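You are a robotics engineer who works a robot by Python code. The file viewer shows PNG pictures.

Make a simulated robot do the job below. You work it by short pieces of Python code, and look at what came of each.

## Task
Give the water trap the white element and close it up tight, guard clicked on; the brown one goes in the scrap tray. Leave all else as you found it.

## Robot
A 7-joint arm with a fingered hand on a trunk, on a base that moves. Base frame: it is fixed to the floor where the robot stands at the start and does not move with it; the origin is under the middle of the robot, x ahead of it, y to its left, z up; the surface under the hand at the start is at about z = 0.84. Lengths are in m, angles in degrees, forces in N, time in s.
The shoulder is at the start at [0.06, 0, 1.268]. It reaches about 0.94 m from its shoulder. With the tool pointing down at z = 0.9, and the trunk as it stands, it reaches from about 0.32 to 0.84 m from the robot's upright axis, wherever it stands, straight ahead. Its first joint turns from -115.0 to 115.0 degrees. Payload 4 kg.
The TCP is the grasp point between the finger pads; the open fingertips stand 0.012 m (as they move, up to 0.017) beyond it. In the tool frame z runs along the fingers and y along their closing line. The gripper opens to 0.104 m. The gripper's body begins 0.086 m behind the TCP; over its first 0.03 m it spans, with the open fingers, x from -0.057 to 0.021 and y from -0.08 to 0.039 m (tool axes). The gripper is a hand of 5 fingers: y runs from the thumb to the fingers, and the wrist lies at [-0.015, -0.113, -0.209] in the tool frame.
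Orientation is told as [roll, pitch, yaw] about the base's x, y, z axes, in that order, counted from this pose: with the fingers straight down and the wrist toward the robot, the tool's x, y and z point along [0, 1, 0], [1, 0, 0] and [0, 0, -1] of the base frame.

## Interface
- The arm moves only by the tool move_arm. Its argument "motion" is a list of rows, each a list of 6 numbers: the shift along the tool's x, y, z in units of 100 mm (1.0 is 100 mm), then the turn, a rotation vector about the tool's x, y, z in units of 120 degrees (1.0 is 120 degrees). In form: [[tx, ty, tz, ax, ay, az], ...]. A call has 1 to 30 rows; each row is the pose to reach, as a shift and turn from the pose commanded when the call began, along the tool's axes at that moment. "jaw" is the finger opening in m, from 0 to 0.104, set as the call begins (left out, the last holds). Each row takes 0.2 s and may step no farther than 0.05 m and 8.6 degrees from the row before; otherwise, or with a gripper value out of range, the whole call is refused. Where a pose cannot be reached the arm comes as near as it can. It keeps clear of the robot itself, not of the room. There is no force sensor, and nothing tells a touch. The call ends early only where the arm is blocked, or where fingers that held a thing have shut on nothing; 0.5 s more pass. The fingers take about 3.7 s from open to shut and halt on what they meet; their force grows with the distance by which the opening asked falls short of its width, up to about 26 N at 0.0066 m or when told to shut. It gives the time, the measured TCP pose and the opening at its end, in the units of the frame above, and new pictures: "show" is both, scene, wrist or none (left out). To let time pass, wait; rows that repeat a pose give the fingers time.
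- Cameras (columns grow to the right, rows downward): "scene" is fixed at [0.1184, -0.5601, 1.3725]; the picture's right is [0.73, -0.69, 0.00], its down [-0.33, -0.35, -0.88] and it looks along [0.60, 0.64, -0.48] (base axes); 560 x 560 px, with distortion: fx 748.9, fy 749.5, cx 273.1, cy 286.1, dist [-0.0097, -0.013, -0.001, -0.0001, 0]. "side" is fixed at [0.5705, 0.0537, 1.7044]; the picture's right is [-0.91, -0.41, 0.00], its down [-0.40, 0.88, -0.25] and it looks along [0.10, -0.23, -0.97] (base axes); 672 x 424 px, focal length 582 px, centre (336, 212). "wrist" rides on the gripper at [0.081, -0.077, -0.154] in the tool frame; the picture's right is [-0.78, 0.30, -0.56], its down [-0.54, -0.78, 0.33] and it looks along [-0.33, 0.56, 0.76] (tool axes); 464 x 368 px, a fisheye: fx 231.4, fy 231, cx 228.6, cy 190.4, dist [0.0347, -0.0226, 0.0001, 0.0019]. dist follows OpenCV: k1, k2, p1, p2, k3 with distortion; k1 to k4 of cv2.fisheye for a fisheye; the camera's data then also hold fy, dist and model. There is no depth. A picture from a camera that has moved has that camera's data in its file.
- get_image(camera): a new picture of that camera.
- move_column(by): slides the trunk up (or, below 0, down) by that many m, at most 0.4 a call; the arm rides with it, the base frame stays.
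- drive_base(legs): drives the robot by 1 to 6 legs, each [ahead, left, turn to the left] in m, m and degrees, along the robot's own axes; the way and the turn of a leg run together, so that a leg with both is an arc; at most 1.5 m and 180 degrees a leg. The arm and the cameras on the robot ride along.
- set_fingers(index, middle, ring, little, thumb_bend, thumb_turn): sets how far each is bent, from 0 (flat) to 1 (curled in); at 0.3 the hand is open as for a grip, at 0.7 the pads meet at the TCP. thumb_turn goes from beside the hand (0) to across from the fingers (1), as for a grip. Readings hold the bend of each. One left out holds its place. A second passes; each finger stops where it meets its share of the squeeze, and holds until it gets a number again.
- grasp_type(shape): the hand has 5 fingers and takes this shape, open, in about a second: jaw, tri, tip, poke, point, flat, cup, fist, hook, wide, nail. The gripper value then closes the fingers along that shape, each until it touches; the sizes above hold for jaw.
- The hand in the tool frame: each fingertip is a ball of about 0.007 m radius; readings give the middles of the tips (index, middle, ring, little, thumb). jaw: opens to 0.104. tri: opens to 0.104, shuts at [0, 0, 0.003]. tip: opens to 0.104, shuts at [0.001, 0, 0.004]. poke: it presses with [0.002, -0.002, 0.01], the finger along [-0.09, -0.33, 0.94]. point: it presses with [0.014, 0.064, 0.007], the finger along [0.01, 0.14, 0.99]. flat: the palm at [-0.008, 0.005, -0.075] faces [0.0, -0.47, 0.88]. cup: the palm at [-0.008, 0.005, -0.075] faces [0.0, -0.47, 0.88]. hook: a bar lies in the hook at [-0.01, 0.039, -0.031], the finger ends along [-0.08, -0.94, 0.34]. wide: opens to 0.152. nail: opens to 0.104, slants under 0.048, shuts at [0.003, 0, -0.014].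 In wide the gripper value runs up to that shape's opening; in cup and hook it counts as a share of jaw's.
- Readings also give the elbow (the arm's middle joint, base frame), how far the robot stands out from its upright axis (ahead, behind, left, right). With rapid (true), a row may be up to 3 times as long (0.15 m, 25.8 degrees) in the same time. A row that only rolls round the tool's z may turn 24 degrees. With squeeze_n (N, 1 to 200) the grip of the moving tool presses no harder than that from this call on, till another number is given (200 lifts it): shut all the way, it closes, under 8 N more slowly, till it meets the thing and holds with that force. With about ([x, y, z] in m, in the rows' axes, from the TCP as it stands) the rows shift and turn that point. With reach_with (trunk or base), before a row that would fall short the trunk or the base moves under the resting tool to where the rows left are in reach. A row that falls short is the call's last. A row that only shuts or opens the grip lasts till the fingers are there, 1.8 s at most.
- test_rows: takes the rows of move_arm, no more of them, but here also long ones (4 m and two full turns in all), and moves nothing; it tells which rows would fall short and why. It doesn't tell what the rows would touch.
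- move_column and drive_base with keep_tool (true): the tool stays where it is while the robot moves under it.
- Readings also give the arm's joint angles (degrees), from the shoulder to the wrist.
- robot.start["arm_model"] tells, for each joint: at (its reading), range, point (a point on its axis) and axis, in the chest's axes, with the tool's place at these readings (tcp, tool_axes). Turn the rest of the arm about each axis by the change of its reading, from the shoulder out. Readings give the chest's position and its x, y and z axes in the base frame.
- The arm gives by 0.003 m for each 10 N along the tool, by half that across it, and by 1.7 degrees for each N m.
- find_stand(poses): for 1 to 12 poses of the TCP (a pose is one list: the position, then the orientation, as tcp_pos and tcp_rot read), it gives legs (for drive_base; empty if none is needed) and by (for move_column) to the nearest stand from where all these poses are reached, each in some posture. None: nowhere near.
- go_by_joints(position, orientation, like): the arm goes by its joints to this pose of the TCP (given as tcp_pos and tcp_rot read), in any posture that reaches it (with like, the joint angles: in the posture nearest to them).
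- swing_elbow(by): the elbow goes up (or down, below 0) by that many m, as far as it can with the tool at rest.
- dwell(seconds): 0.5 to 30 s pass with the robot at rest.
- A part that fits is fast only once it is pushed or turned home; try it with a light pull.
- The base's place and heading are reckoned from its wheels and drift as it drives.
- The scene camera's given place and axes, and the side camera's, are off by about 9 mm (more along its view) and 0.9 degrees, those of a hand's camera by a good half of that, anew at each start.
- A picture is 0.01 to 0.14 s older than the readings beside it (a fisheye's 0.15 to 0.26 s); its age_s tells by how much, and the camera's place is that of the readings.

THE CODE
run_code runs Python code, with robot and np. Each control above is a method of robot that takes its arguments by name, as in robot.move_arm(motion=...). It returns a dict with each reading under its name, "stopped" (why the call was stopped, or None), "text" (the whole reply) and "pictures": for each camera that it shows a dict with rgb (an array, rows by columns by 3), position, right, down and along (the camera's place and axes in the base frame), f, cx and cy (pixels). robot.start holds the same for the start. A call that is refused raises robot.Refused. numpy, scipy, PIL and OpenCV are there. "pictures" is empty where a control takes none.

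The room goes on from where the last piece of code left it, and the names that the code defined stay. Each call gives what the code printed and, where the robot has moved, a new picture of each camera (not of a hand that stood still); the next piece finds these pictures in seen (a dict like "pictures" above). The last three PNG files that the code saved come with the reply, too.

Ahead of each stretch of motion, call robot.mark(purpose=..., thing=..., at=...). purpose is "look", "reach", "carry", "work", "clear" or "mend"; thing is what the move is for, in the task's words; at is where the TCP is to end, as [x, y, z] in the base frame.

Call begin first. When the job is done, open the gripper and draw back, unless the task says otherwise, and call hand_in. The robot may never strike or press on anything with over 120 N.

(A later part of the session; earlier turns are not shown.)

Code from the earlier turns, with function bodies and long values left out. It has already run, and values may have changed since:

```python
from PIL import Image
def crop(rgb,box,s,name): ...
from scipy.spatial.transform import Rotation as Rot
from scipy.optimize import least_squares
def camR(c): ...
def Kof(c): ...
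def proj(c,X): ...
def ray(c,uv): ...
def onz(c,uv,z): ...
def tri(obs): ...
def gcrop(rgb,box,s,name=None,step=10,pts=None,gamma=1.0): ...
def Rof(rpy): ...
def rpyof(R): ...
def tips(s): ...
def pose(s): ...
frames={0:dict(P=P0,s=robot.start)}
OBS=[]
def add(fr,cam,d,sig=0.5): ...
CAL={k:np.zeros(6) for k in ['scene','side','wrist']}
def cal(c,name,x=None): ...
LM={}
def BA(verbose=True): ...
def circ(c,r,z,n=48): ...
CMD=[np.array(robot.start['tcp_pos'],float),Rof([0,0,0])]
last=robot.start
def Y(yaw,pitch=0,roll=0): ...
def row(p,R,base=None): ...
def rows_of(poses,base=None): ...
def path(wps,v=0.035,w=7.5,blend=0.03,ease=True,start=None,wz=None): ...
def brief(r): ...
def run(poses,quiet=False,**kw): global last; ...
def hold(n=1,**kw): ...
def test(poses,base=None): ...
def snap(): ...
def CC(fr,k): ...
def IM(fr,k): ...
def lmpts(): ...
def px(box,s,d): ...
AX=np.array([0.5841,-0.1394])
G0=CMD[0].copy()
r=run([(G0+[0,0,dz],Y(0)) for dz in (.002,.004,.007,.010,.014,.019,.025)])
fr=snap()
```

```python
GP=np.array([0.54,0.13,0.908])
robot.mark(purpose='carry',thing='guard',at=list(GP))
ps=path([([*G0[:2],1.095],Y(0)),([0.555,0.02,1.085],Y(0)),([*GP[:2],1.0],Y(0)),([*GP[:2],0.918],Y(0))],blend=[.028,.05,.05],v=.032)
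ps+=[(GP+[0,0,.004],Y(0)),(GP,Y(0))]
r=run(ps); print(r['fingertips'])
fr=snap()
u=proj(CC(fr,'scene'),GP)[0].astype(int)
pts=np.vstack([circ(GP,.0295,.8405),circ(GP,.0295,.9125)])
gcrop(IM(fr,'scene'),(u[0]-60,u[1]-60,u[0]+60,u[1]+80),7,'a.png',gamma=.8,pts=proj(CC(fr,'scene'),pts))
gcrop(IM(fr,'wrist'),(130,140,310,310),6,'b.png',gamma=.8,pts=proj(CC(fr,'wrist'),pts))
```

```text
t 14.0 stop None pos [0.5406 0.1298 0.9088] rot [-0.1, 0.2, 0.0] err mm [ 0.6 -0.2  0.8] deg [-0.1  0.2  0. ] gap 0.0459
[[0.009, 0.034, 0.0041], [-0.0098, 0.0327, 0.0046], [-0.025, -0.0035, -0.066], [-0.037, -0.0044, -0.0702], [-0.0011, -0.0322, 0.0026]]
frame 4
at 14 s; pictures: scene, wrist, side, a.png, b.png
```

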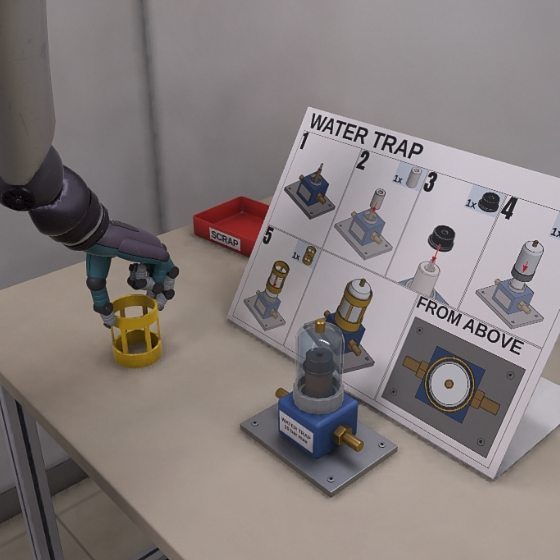

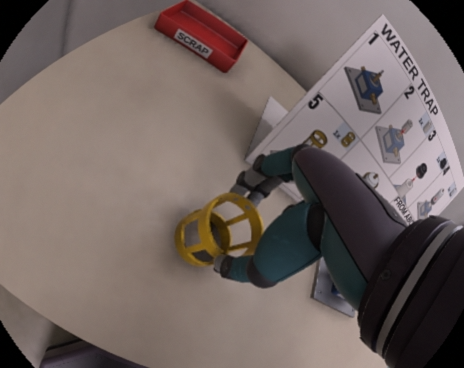

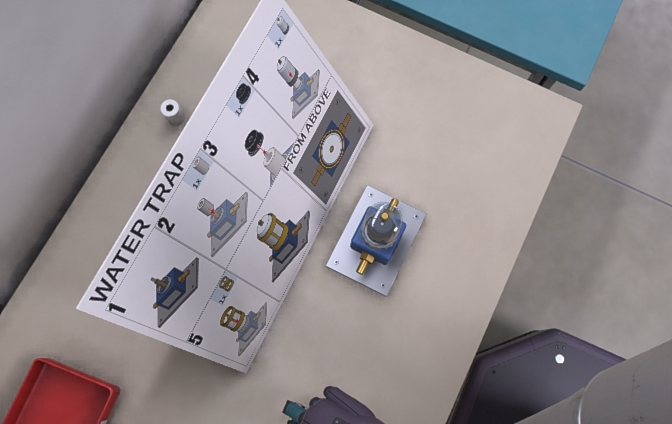

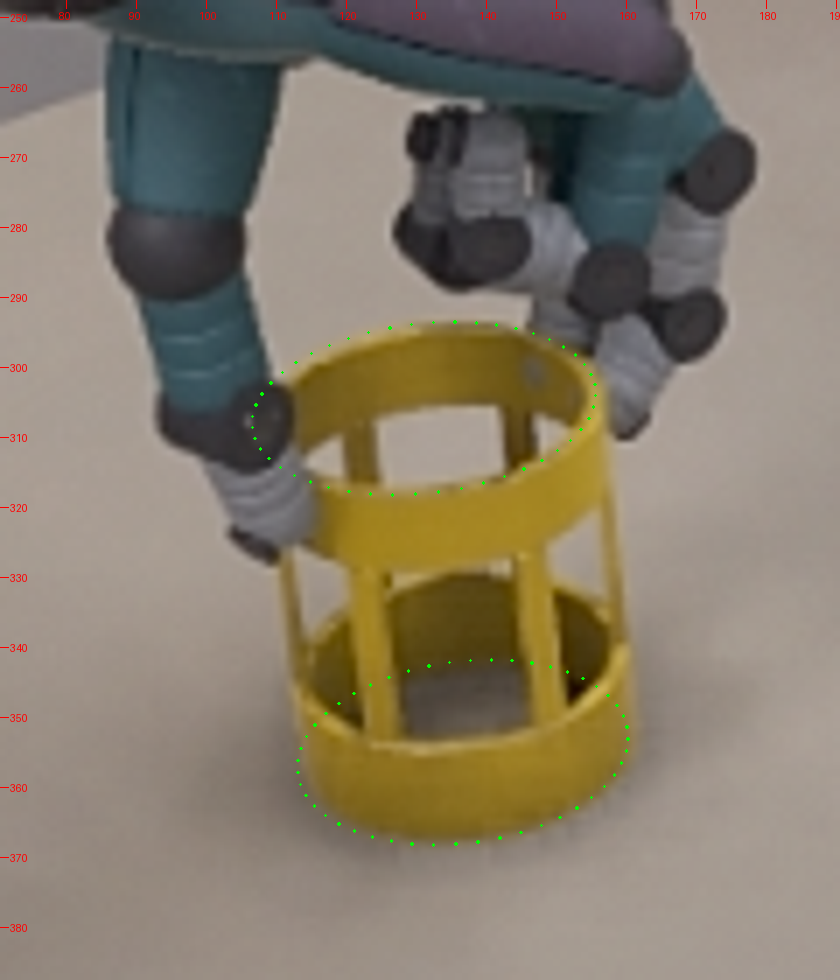

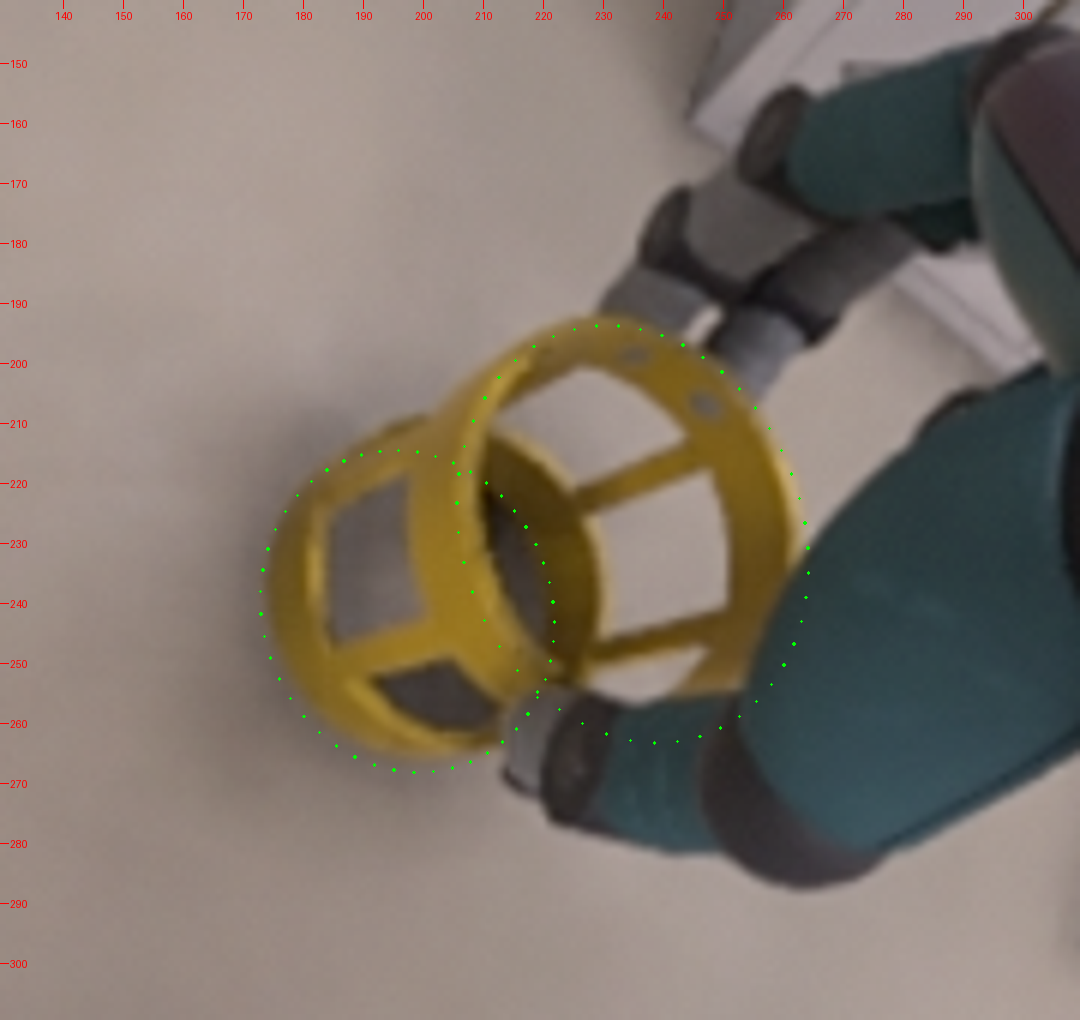

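```python
pts=np.vstack([circ(AX,.026,.896),circ(AX,.026,.911),circ(AX,.0225,.966),circ(AX,.0225,.911)])
gcrop(IM(4,'scene'),(275,305,365,425),9,'a.png',pts=proj(CC(4,'scene'),pts))
gcrop(IM(4,'side'),(345,190,415,270),12,'b.png',pts=proj(CC(4,'side'),pts))
AM=robot.start['arm_model']
def fk(q,s=None):
    s=last if s is None else s
    T=np.eye(4); pts=[]
    for i in range(7):
        a=np.array(AM['axis'][i]);a=a/np.linalg.norm(a); p=np.array(AM['point'][i])
        pts.append(T[:3,:3]@p+T[:3,3])
        Rr=Rot.from_rotvec(a*np.radians(q[i]-AM['at'][i])).as_matrix(); M=np.eye(4);M[:3,:3]=Rr;M[:3,3]=p-Rr@p; T=T@M
    Cx=np.array(s['chest axes']).T; cp=np.array(s['chest position'])
    return cp+Cx@(T[:3,:3]@AM['tcp']+T[:3,3]), Cx@T[:3,:3]@np.array(AM['tool_axes']).T, cp+np.array(pts)@Cx.T
print(fk(last['joint angles']),last['tcp_pos'])
wp=[([*GP[:2],0.97],Y(0)),([0.57,-0.05,1.04],Y(-60)),([*AX,1.02],Y(-110)),([*AX,0.957],Y(-120))]+[([*AX,0.957],Y(a)) for a in range(-105,181,15)]
test(wp)
```

```text
(array([0.5389, 0.1283, 0.9106]), array([[ 0.    ,  1.    , -0.0006],
       [ 1.    , -0.    , -0.0003],
       [-0.0003, -0.0006, -1.    ]]), array([[ 0.0605, -0.0002,  1.1683],
       [ 0.0606, -0.0001,  1.2683],
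       [ 0.1528, -0.0101,  1.3175],
       [ 0.3679, -0.0334,  1.4324],
       [ 0.3863,  0.0135,  1.3324],
       [ 0.4255,  0.1134,  1.1199],
       [ 0.4676,  0.1133,  1.064 ]])) [0.5406, 0.1298, 0.9088]
every row is in reach
at 14 s; pictures: scene, wrist, side, a.png, b.png
```

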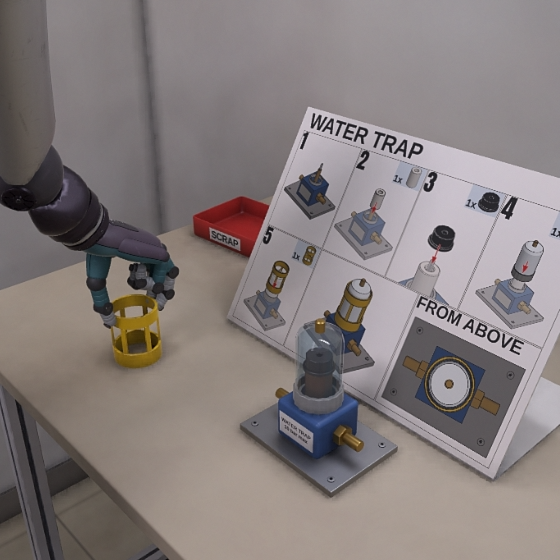

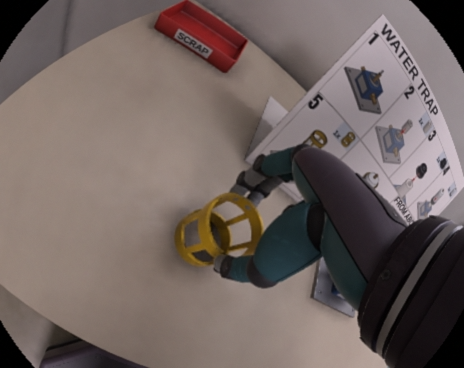

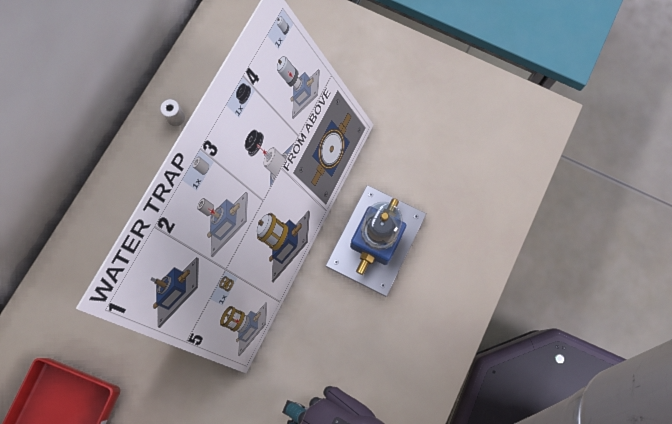

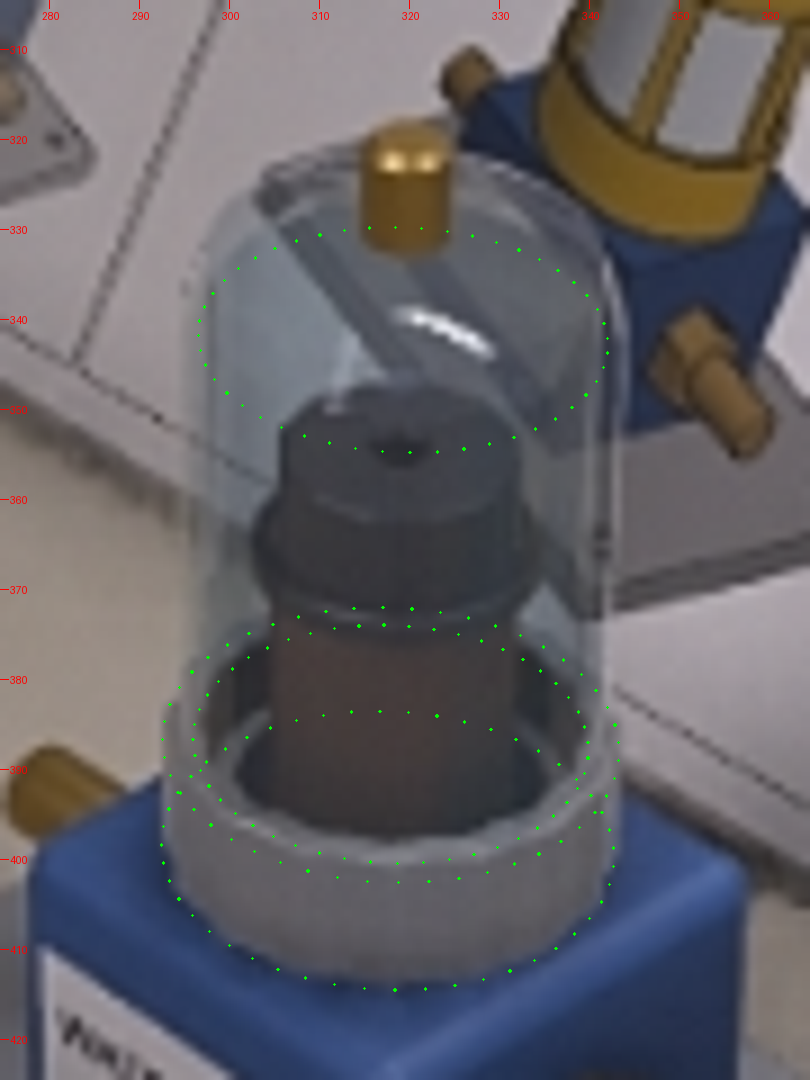

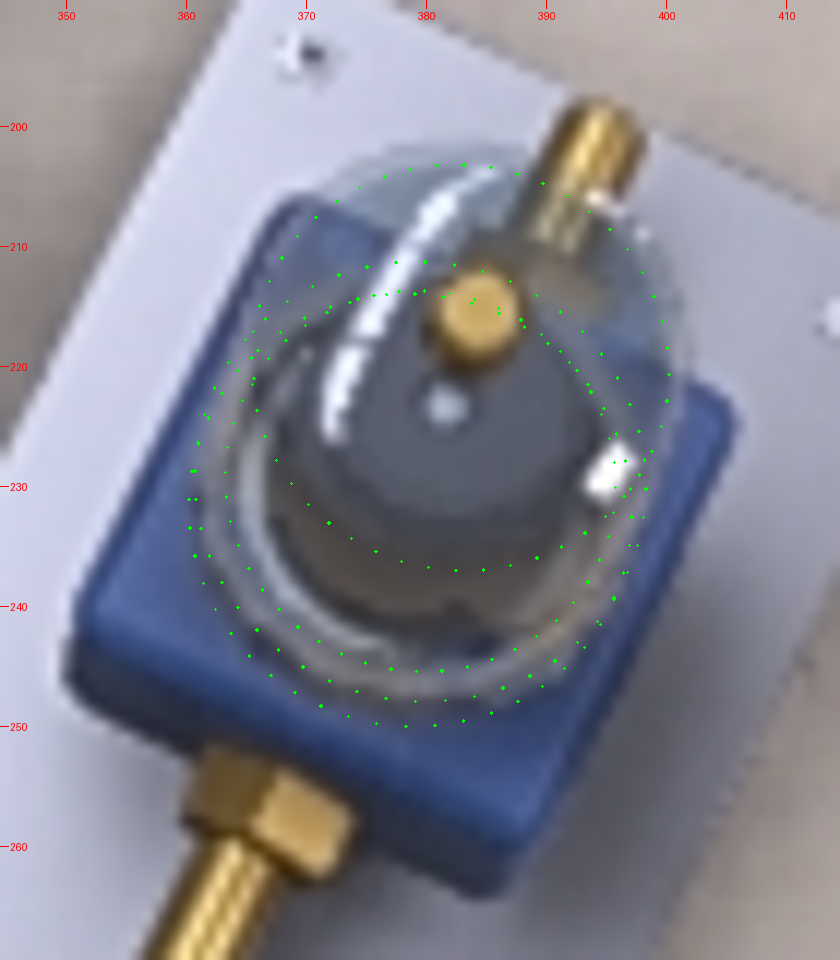

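```python
robot.mark(purpose='clear',thing='guard',at=[0.54,0.13,0.97])
r=hold(1,jaw=0.076)
robot.mark(purpose='reach',thing='bowl',at=[*AX,0.962])
ps=path([([*GP[:2],0.99],Y(-5)),([0.565,-0.02,1.05],Y(-70)),([*AX,1.045],Y(-125)),([*AX,1.005],Y(-135))],blend=[.04,.05,.02],v=.03,w=8.3)
r=run(ps); print(r['text'])
fr=snap()
def wview(fr,name,box=None,s=4,extra=None):
    pts=proj(CC(fr,'wrist'),lmpts() if extra is None else np.vstack([lmpts(),extra]))
    if box is None: box=(100,150,300,340); s=6
    gcrop(IM(fr,'wrist'),box,s,name,pts=pts,gamma=.8)
wview(fr,'a.png')
gcrop(IM(fr,'scene'),(250,220,400,380),7,'b.png',pts=proj(CC(fr,'scene'),tips(frames[fr]['s'])),gamma=.7)
def hpts(fr): p,R=pose(frames[fr]['s']); return np.array([p+R@LM['h_%d'%i] for i in (1,2,3,4)])
gcrop(IM(fr,'side'),(320,150,440,260),9,'c.png',pts=proj(CC(fr,'side'),hpts(fr)),gamma=.8)
```

```text
t 15.5 stop None pos [0.5395 0.1291 0.9096] rot [-0.1, 0.2, 0.0] err mm [-0.5 -0.9  1.6] deg [-0.1  0.2  0. ] gap 0.079
t 20.0 stop None pos [ 0.585  -0.14    1.0062] rot [-0.1, 0.0, -135.0] err mm [ 0.9 -0.6  1.2] deg [0.1 0.1 0. ] gap 0.0785
time: 20.0
tcp_pos: [0.585, -0.14, 1.0062]
tcp_rot: [-0.1, 0.0, -135.0]
finger_gap: 0.0785
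shape: tri
bend: [0.4, 0.4, 0.95, 0.96, 0.4, 0.99]
fingertips: [[0.0086, 0.0457, 0.0036], [-0.0087, 0.0454, 0.0035], [-0.0255, -0.007, -0.0557], [-0.0371, -0.0089, -0.0622], [0.0005, -0.0471, 0.0033]]
joint angles: [13.9, 64.5, 17.3, 63.3, -41.9, 85.2, 148.1]
elbow: [0.3665, -0.0767, 1.4176]
joints allow a turn about the tool's z of: [50.0, -360.0]
trunk travel left (down, up): [-0.848, 0.142]
robot x, y, heading: [0.0003, 0.0031, 0.2]
stands out: [0.715, 0.276, 0.276, 0.276]
chest position: [0.0029, -0.0007, 1.2671]
chest axes: [[1.0, 0.0, -0.0022], [0.0, 1.0, -0.0002], [0.0022, 0.0002, 1.0]]
frame 5
at 20 s; pictures: scene, wrist, side, a.png, b.png, c.png
```

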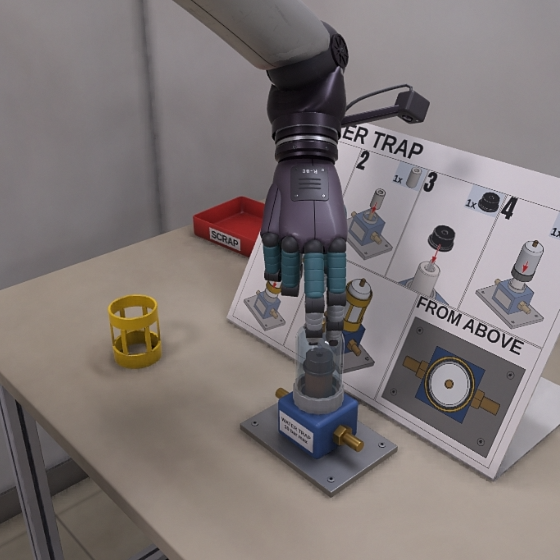

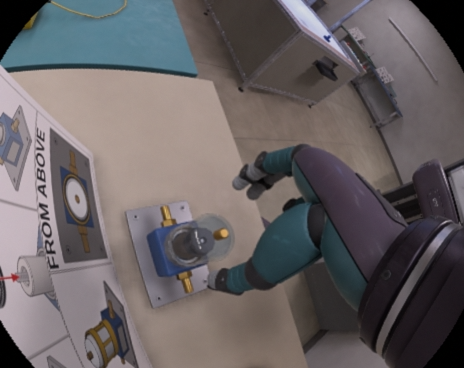

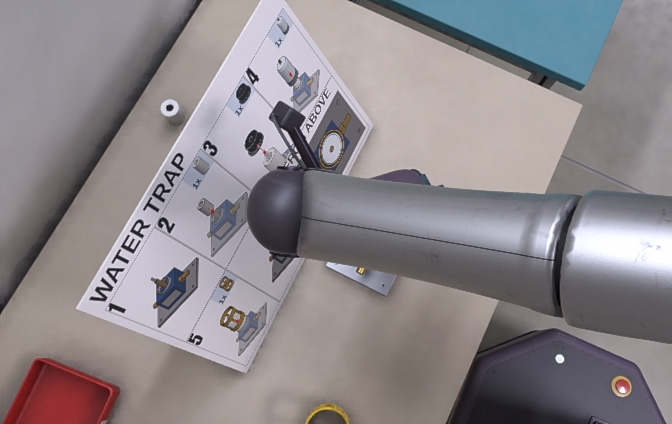

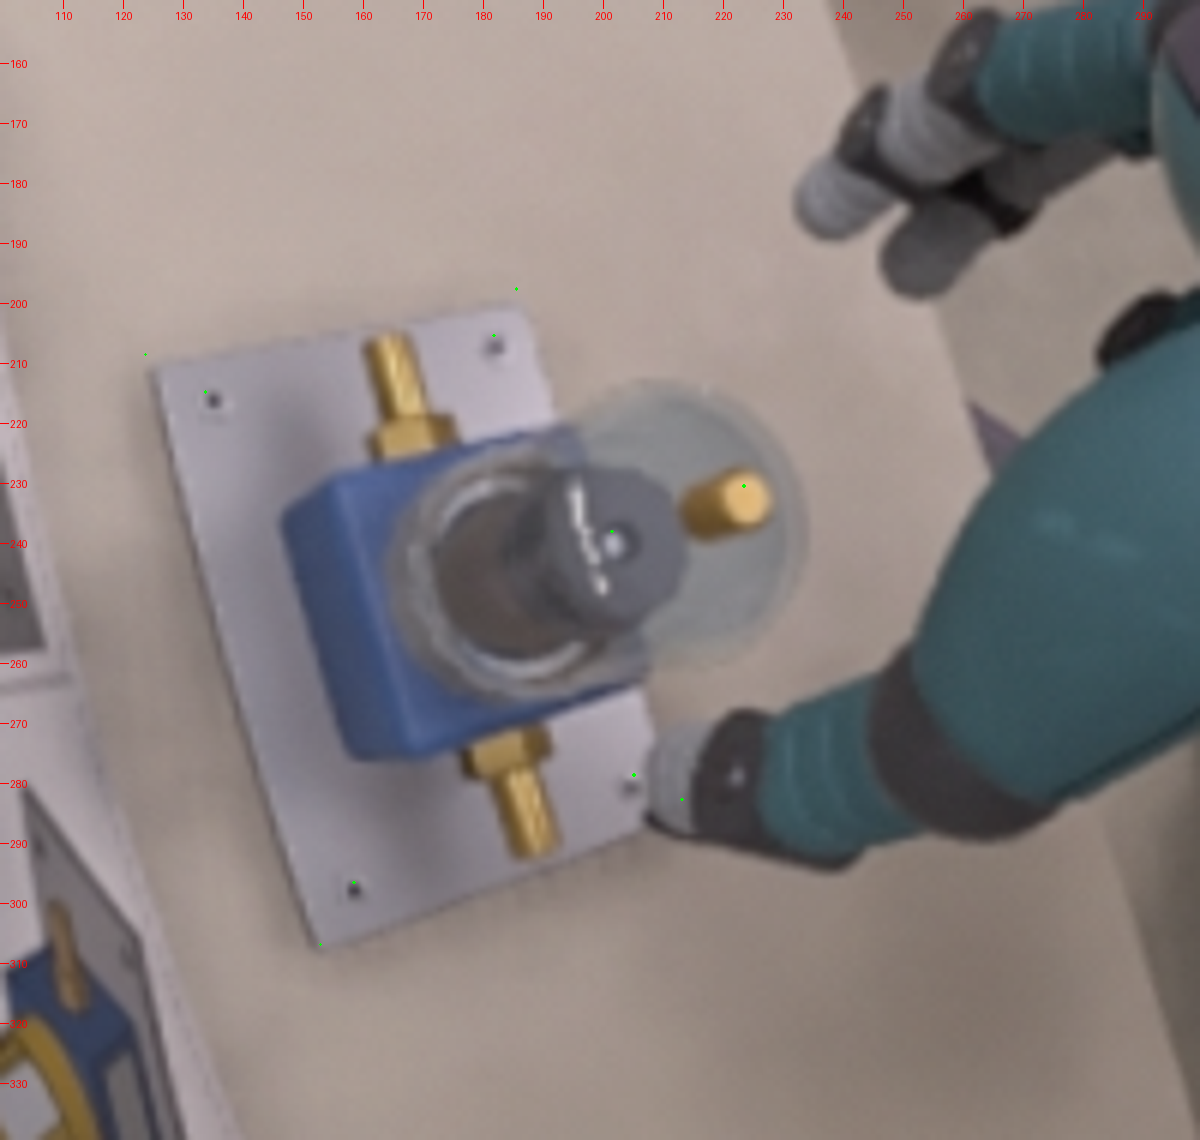

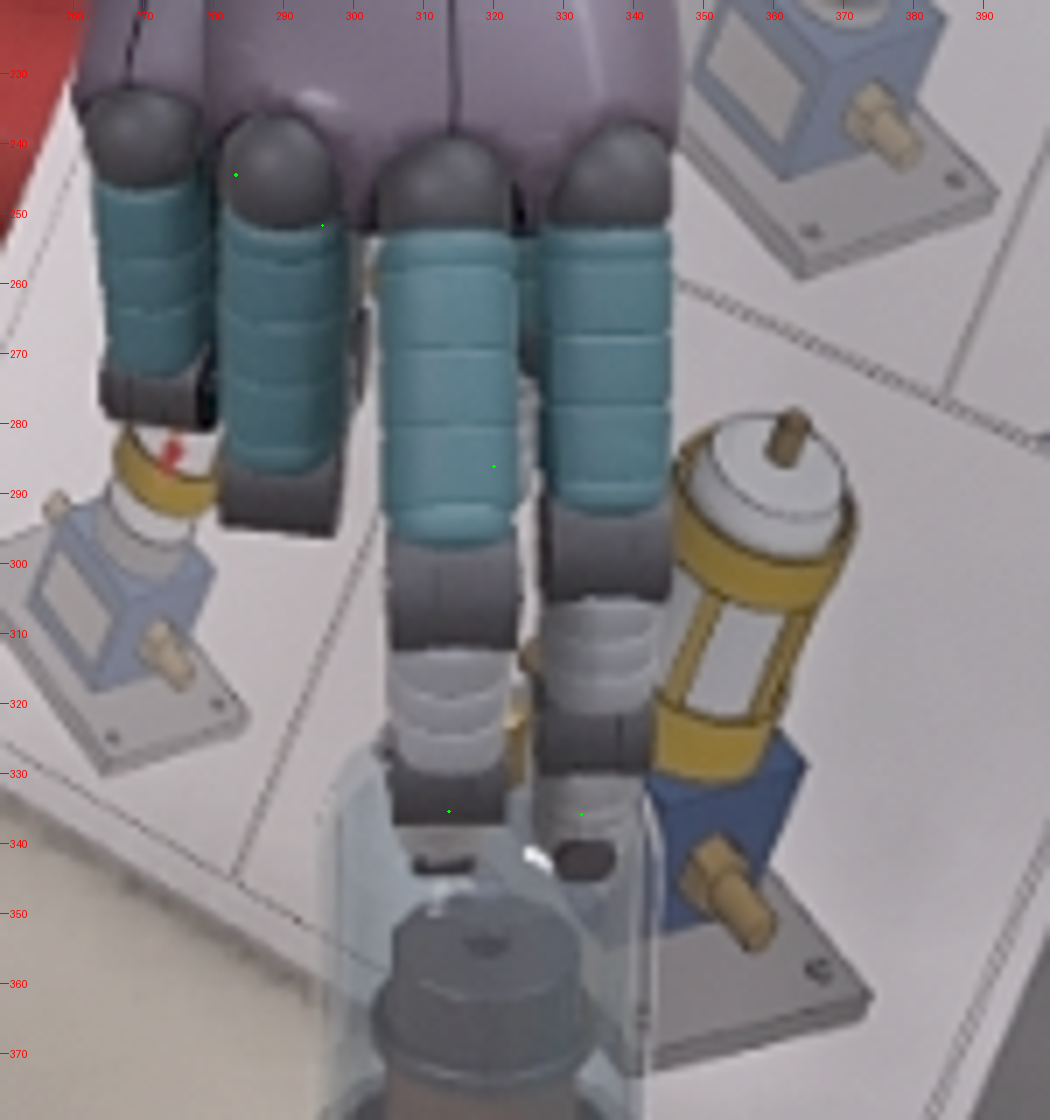

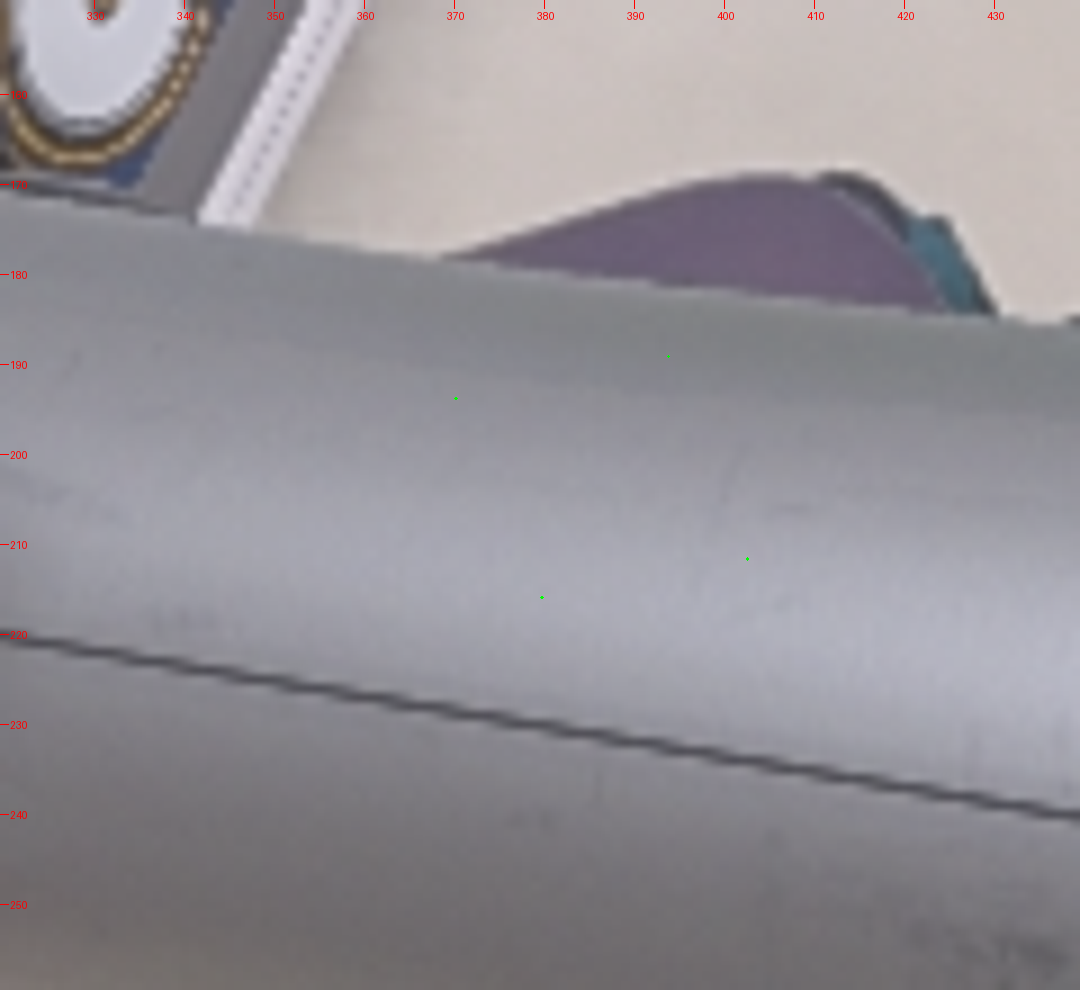

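```python
add(5,'wrist',px((100,150),6,dict(A=(213,400),B=(494,346),C=(631,789),D=(354,890),top0=(744,498),stem=(613,543))),.35)
add(5,'wrist',px((100,150),6,dict(cA=(153,367),cB=(520,300),cD=(320,952))),.7)
add(5,'wrist',px((100,150),6,dict(f0=(833,202),f1=(920,259),f4=(697,775))),1.0)
add(5,'scene',px((250,220),7,dict(f0=(586,815),f1=(448,822))),1.5)
FP={}
def adj(fr,x=None):
    x=FP.get(fr,np.zeros(6)) if x is None else x
    p,R=pose(frames[fr]['s']); D=Rot.from_rotvec(x[3:]).as_matrix(); return p+x[:3],D@R,D,p
def wcam(fr,xc=None,xf=None):
    c=cal(frames[fr]['P']['wrist'],'wrist',xc); p2,R2,D,p=adj(fr,xf)
    c['position']=p2+D@(c['position']-p)
    for k in ('right','down','along'): c[k]=D@c[k]
    return c
def CC(fr,k): return wcam(fr) if k=='wrist' else cal(frames[fr]['P'][k],k)
FSIG={}
def BA(verbose=True):
    isf=lambda n:n[0]=='f' and n[1:].isdigit()
    names=sorted({o[2] for o in OBS if not isf(o[2])}); names=[n for n in names if sum(o[2]==n for o in OBS)>=2]
    for n in names:
        if n not in LM: LM[n]=tri([(CC(o[0],o[1]),o[3]) for o in OBS if o[2]==n])[0]
    ks=['scene','side','wrist']; frs=sorted({o[0] for o in OBS}); nl=18+3*len(names)
    x0=np.r_[np.concatenate([CAL[k] for k in ks]),np.concatenate([LM[n] for n in names]),np.concatenate([FP.get(f,np.zeros(6)) for f in frs])]
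    groups={}
    for o in OBS:
        if o[2] in names or isf(o[2]): groups.setdefault((o[0],o[1]),[]).append(o)
    def res(x,rep=False):
        C={k:x[6*i:6*i+6] for i,k in enumerate(ks)}; L={n:x[18+3*i:21+3*i] for i,n in enumerate(names)}; F={f:x[nl+6*i:nl+6*i+6] for i,f in enumerate(frs)}
        r=[]
        for (fr,k),os_ in groups.items():
            c=wcam(fr,C[k],F[fr]) if k=='wrist' else cal(frames[fr]['P'][k],k,C[k])
            p,R,_,_=adj(fr,F[fr]); ft=frames[fr]['s']['fingertips']
            X=[(p+R@L[o[2]]) if o[2].startswith('h_') else L[o[2]] if o[2] in L else p+R@ft[int(o[2][1:])] for o in os_]
            e=proj(c,X)-np.array([o[3] for o in os_])
            if rep: print(fr,k,'rms %.2f'%np.sqrt((e**2).mean()),{o[2]:tuple(np.round(v,1).tolist()) for o,v in zip(os_,e) if np.abs(v).max()>2*o[4]})
            r.append((e/np.array([o[4] for o in os_])[:,None]).ravel())
        for k in ks: r.append(C[k]/((0.6 if k=='wrist' else 1)*np.array([.006,.006,.009,.01,.01,.01])))
        for f in frs: r.append(F[f]/FSIG.get(f,np.array([.0004]*3+[.001]*3)))
        z=np.array([L[n][2] for n in 'ABCD']); r.append((z-z.mean())/.0002)
        z=np.array([L['c'+n][2] for n in 'ABCD']); r.append((z-z.mean())/.0002)
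        r.append([(L['BL'][2]-L['BR'][2])/.0007])
        ctr=np.mean([L[n] for n in 'ABCD'],0)
        r.append((L['top0']-ctr)[:2]/.0003); r.append((L['stem']-ctr)[:2]/.0003)
        return np.concatenate(r)
    s=least_squares(res,x0,x_scale=0.001,loss='soft_l1',f_scale=2)
    for i,k in enumerate(ks): CAL[k]=s.x[6*i:6*i+6]
    for i,n in enumerate(names): LM[n]=s.x[18+3*i:21+3*i]
    for i,f in enumerate(frs): FP[f]=s.x[nl+6*i:nl+6*i+6]
    sd=np.sqrt(np.diag(np.linalg.pinv(s.jac.T@s.jac)))
    if verbose:
        res(s.x,True); print(CAL); print({f:np.round(FP[f]*1e3,1).tolist() for f in frs})
        for i,n in enumerate(names):
            if n in('stem','top0','cB','A','BL','TL') or n[0] in 'tw': print(n,LM[n],sd[18+3*i:21+3*i])
BA()
```

```text
0 side rms 0.25 {}
0 scene rms 0.48 {}
0 wrist rms 0.93 {}
1 wrist rms 0.58 {}
1 scene rms 1.19 {}
1 side rms 0.10 {}
2 wrist rms 0.16 {}
5 wrist rms 0.70 {'f4': (-2.6, 0.3)}
5 scene rms 0.84 {}
{'scene': array([-0.0006, -0.0035,  0.0027, -0.0031,  0.0052,  0.01  ]), 'side': array([ 0.003 , -0.0001,  0.0059,  0.0025,  0.0023, -0.0086]), 'wrist': array([-0.0045,  0.0036, -0.0059, -0.0003, -0.0078,  0.0047])}
{0: [-0.1, 0.1, -0.1, -0.0, 0.7, -0.2], 1: [0.4, -0.0, 0.0, 0.2, -0.9, -0.2], 2: [-0.1, -0.0, 0.0, -0.1, 0.1, 0.1], 5: [-0.1, -0.0, 0.1, -0.0, -0.0, 0.4]}
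A [ 0.6203 -0.198   0.8493] [0.0006 0.0005 0.0011]
BL [0.6756 0.1139 0.8436] [0.0014 0.0015 0.0018]
TL [0.8272 0.1106 1.1046] [0.0021 0.0019 0.002 ]
cB [ 0.5331 -0.2056  0.847 ] [0.0006 0.0006 0.0012]
stem [ 0.585  -0.1384  0.9468] [0.0004 0.0003 0.0009]
top0 [ 0.585  -0.1384  0.9897] [0.0004 0.0003 0.0006]
at 20 s; pictures: none, as the robot has not moved
```

```python
AX=np.array([0.5849,-0.1385])
bias=np.array([.0003,-.0008,.001]); CMD[0]=CMD[0]+bias; GP=GP+bias; G0=G0+bias
r=run(path([([*AX,0.961],Y(-135))],v=.025),jaw=0.068)
r=hold(1,jaw=0.0); print(r['fingertips'])
def turn(y0,y1,dz=0,step=12,xy=None,first=None):
    n=int(np.ceil(abs(y1-y0)/step))+1; w=np.ones(n)
    if n>2: w[0]=.5; w[-1]=.5
    f=np.cumsum(w)/w.sum(); p=CMD[0].copy()
    q=p.copy(); q[2]+=dz
    if xy is not None: q[:2]=xy
    return [(p+(q-p)*a,Y(y0+(y1-y0)*a)) for a in f]
f6=snap()
robot.mark(purpose='work',thing='bowl',at=[*AX,0.962])
try:
    r=run(turn(-135,0,dz=.001,step=10))
except robot.Refused as e:
    print(e); r=run(turn(-135,0,dz=.001,step=8.3))
print(r['text'])
fr=snap()
def strip(frs,k,box,s,name,gamma=.8,pts=None):
    ims=[gcrop(IM(f,k),box,s,None,gamma=gamma,pts=None if pts is None else proj(CC(f,k),pts)) for f in frs]
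    o=Image.new('RGB',(sum(i.width for i in ims),ims[0].height)); x=0
    for i in ims: o.paste(i,(x,0)); x+=i.width
    o.save(name)
strip([4,f6,fr],'scene',(280,300,360,425),6,'a.png')
wview(fr,'b.png')
```

```text
t 21.1 stop None pos [ 0.5845 -0.1404  0.9596] rot [-0.1, 0.0, -134.9] err mm [-0.4 -1.9 -1.4] deg [0.1 0.1 0.1] gap 0.0687
t 23.3 stop None pos [ 0.5844 -0.1408  0.9594] rot [-0.2, 0.0, -134.8] err mm [-0.5 -2.3 -1.6] deg [0.1 0.1 0.2] gap 0.0376
[[0.0089, 0.0278, 0.0046], [-0.009, 0.0281, 0.0037], [-0.0248, -0.0067, -0.0629], [-0.0355, -0.0073, -0.069], [0.0, -0.0284, 0.0027]]
frame 6
t 26.9 stop None pos [ 0.5856 -0.1393  0.96  ] rot [-0.2, 0.3, 0.1] err mm [ 0.7 -0.8 -2. ] deg [-0.2  0.3  0.1] gap 0.0359
time: 26.9
tcp_pos: [0.5856, -0.1393, 0.96]
tcp_rot: [-0.2, 0.3, 0.1]
finger_gap: 0.0359
shape: tri
bend: [0.55, 0.54, 1.0, 1.0, 0.55, 1.0]
fingertips: [[0.0083, 0.0266, 0.0033], [-0.009, 0.0281, 0.0037], [-0.0252, -0.0034, -0.0658], [-0.0366, -0.0055, -0.0713], [0.0004, -0.029, 0.0034]]
joint angles: [41.7, 56.4, 27.3, 100.5, -149.7, 7.5, 116.3]
elbow: [0.2777, -0.1924, 1.463]
joints allow a turn about the tool's z of: [180.0, -330.0]
trunk travel left (down, up): [-0.848, 0.142]
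robot x, y, heading: [0.0003, 0.0031, 0.2]
stands out: [0.648, 0.276, 0.276, 0.276]
chest position: [0.0031, -0.0012, 1.2673]
chest axes: [[1.0, 0.0002, -0.0024], [-0.0002, 1.0, 0.0002], [0.0024, -0.0002, 1.0]]
frame 7
at 27 s; pictures: scene, wrist, side, a.png, b.png
```

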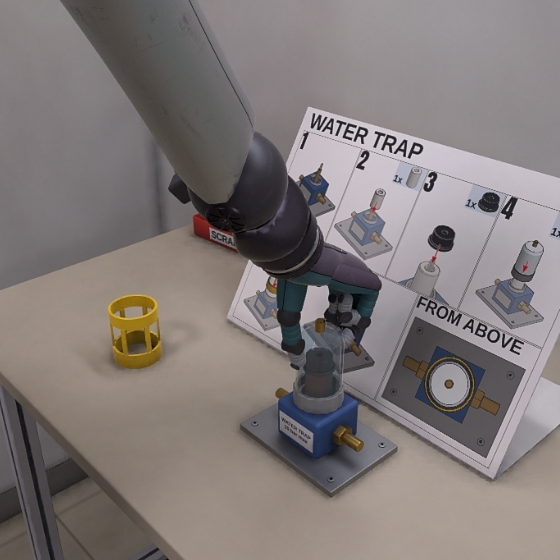

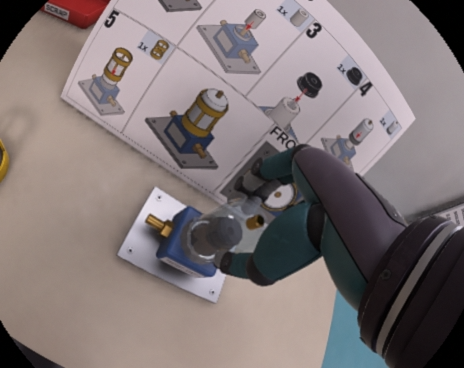

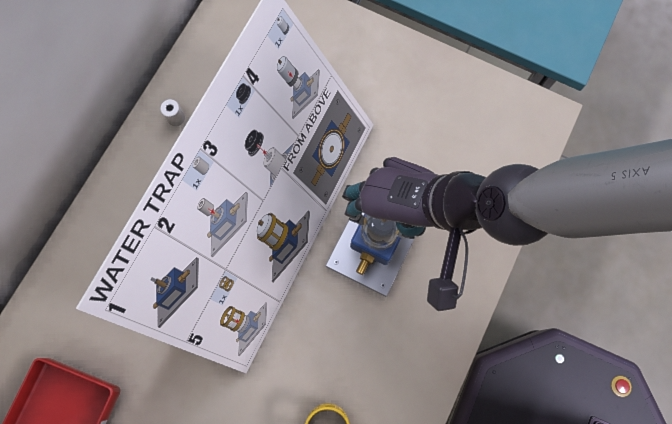

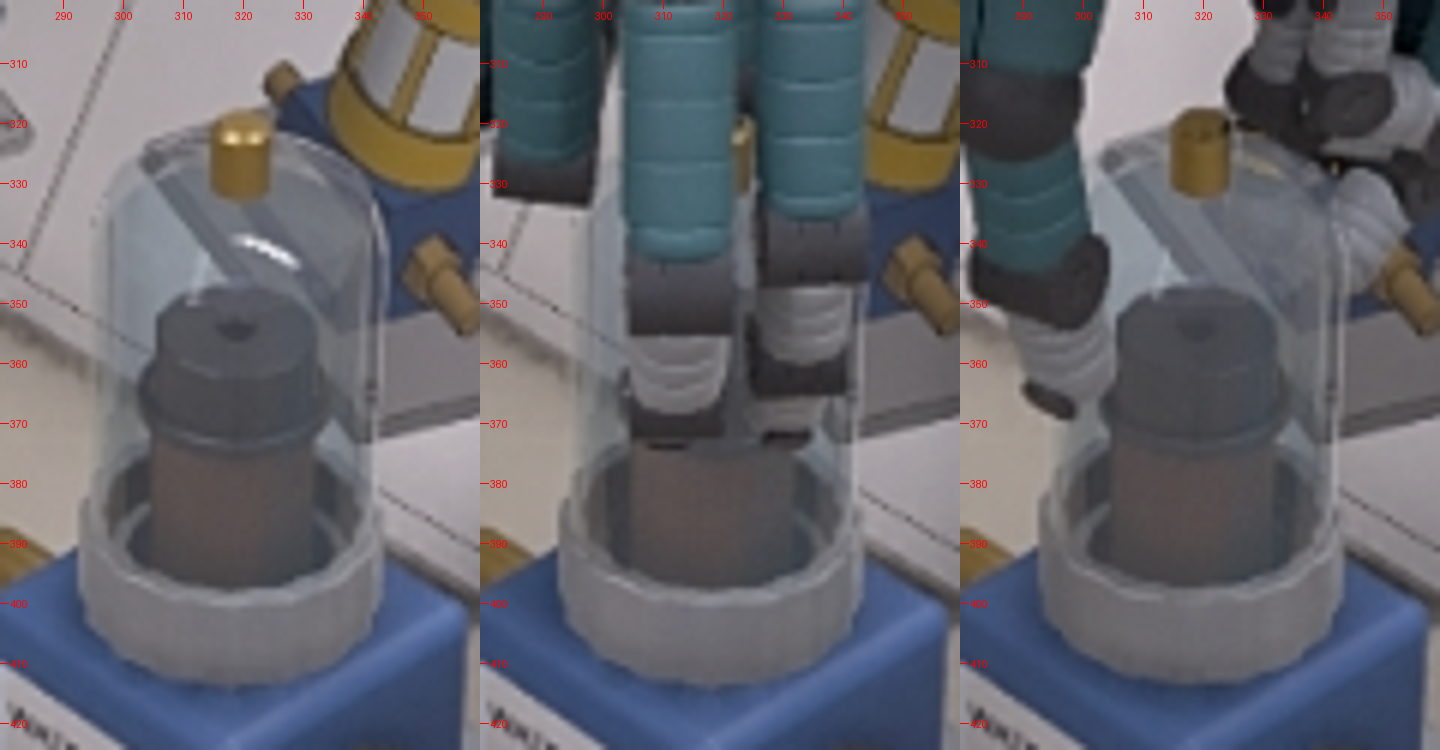

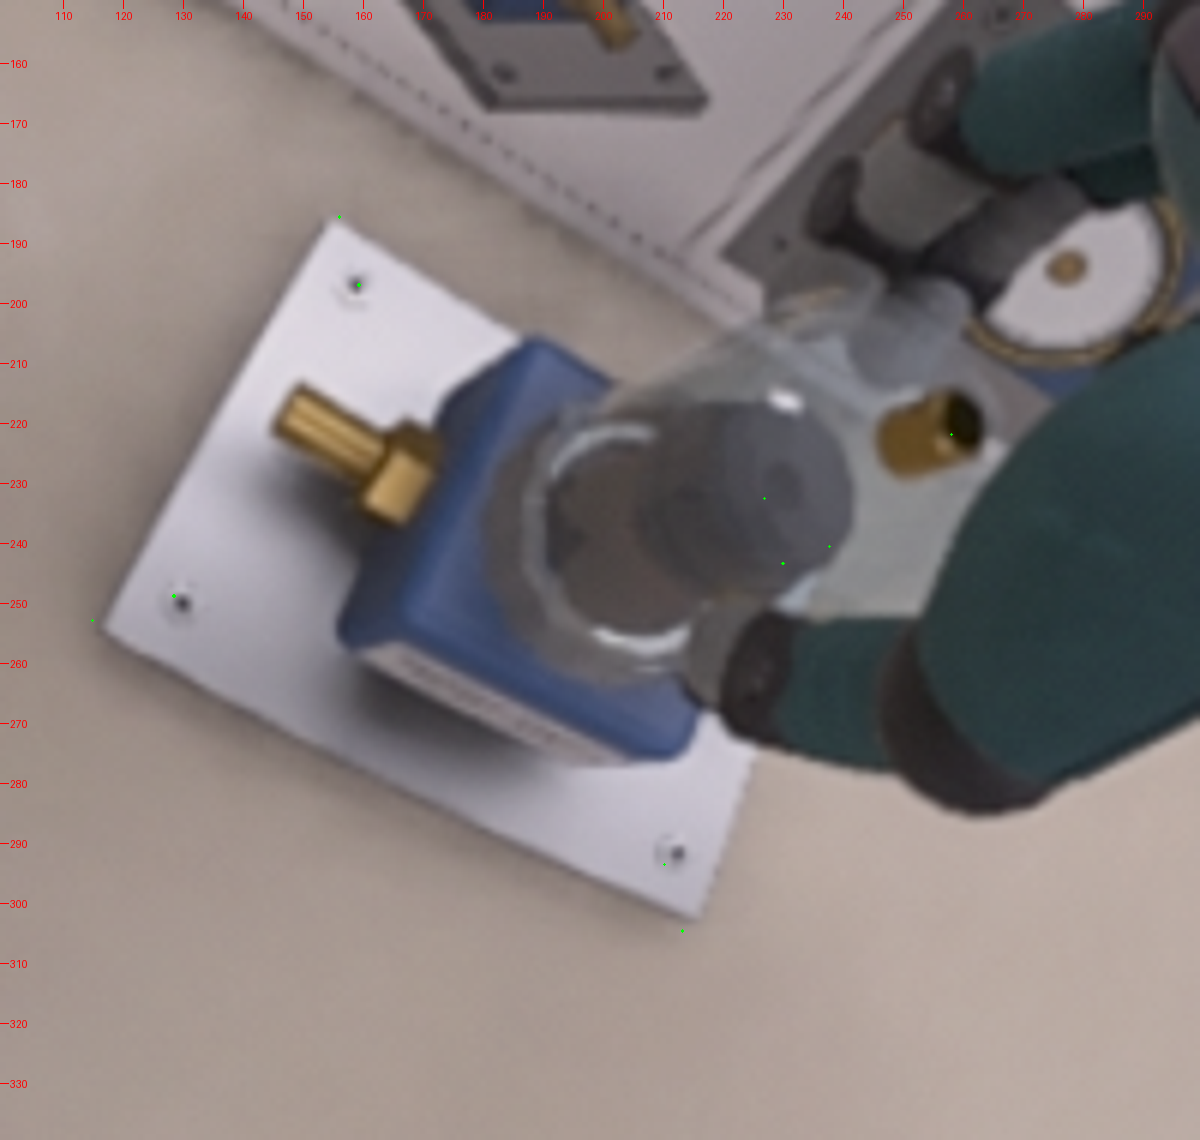

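```python
add(7,'wrist',px((100,150),6,dict(D=(356,284),B=(677,853),C=(182,603))),.35)
add(7,'wrist',px((100,150),6,dict(cD=(333,216),cC=(100,628),cB=(699,920))),.7)
r=run(turn(0,150,dz=.001,step=10))
print(r['text'])
fr=snap()
strip([4,7,fr],'scene',(280,300,360,425),6,'a.png')
wview(fr,'b.png'); wview(6,'c.png')
```

```text
t 30.7 stop None pos [ 0.585  -0.1399  0.96  ] rot [-0.1, -0.1, 149.9] err mm [ 0.1 -1.4 -3. ] deg [ 0.1  0.  -0.1] gap 0.0358
time: 30.7
tcp_pos: [0.585, -0.1399, 0.96]
tcp_rot: [-0.1, -0.1, 149.9]
finger_gap: 0.0358
shape: tri
bend: [0.55, 0.54, 1.0, 1.0, 0.55, 1.0]
fingertips: [[0.0083, 0.0266, 0.0033], [-0.009, 0.0281, 0.0037], [-0.0252, -0.0034, -0.0658], [-0.0366, -0.0055, -0.0713], [-0.0006, -0.0292, 0.0036]]
joint angles: [7.4, 81.2, -27.9, 38.6, -146.9, -101.7, 3.5]
elbow: [0.402, -0.0469, 1.3203]
joints allow a turn about the tool's z of: [350.0, -180.0]
trunk travel left (down, up): [-0.848, 0.142]
robot x, y, heading: [0.0003, 0.0031, 0.2]
stands out: [0.756, 0.276, 0.276, 0.276]
chest position: [0.0032, -0.0011, 1.2675]
chest axes: [[1.0, -0.0002, -0.0024], [0.0002, 1.0, 0.0001], [0.0024, -0.0001, 1.0]]
frame 8
at 31 s; pictures: scene, wrist, side, a.png, b.png, c.png
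```

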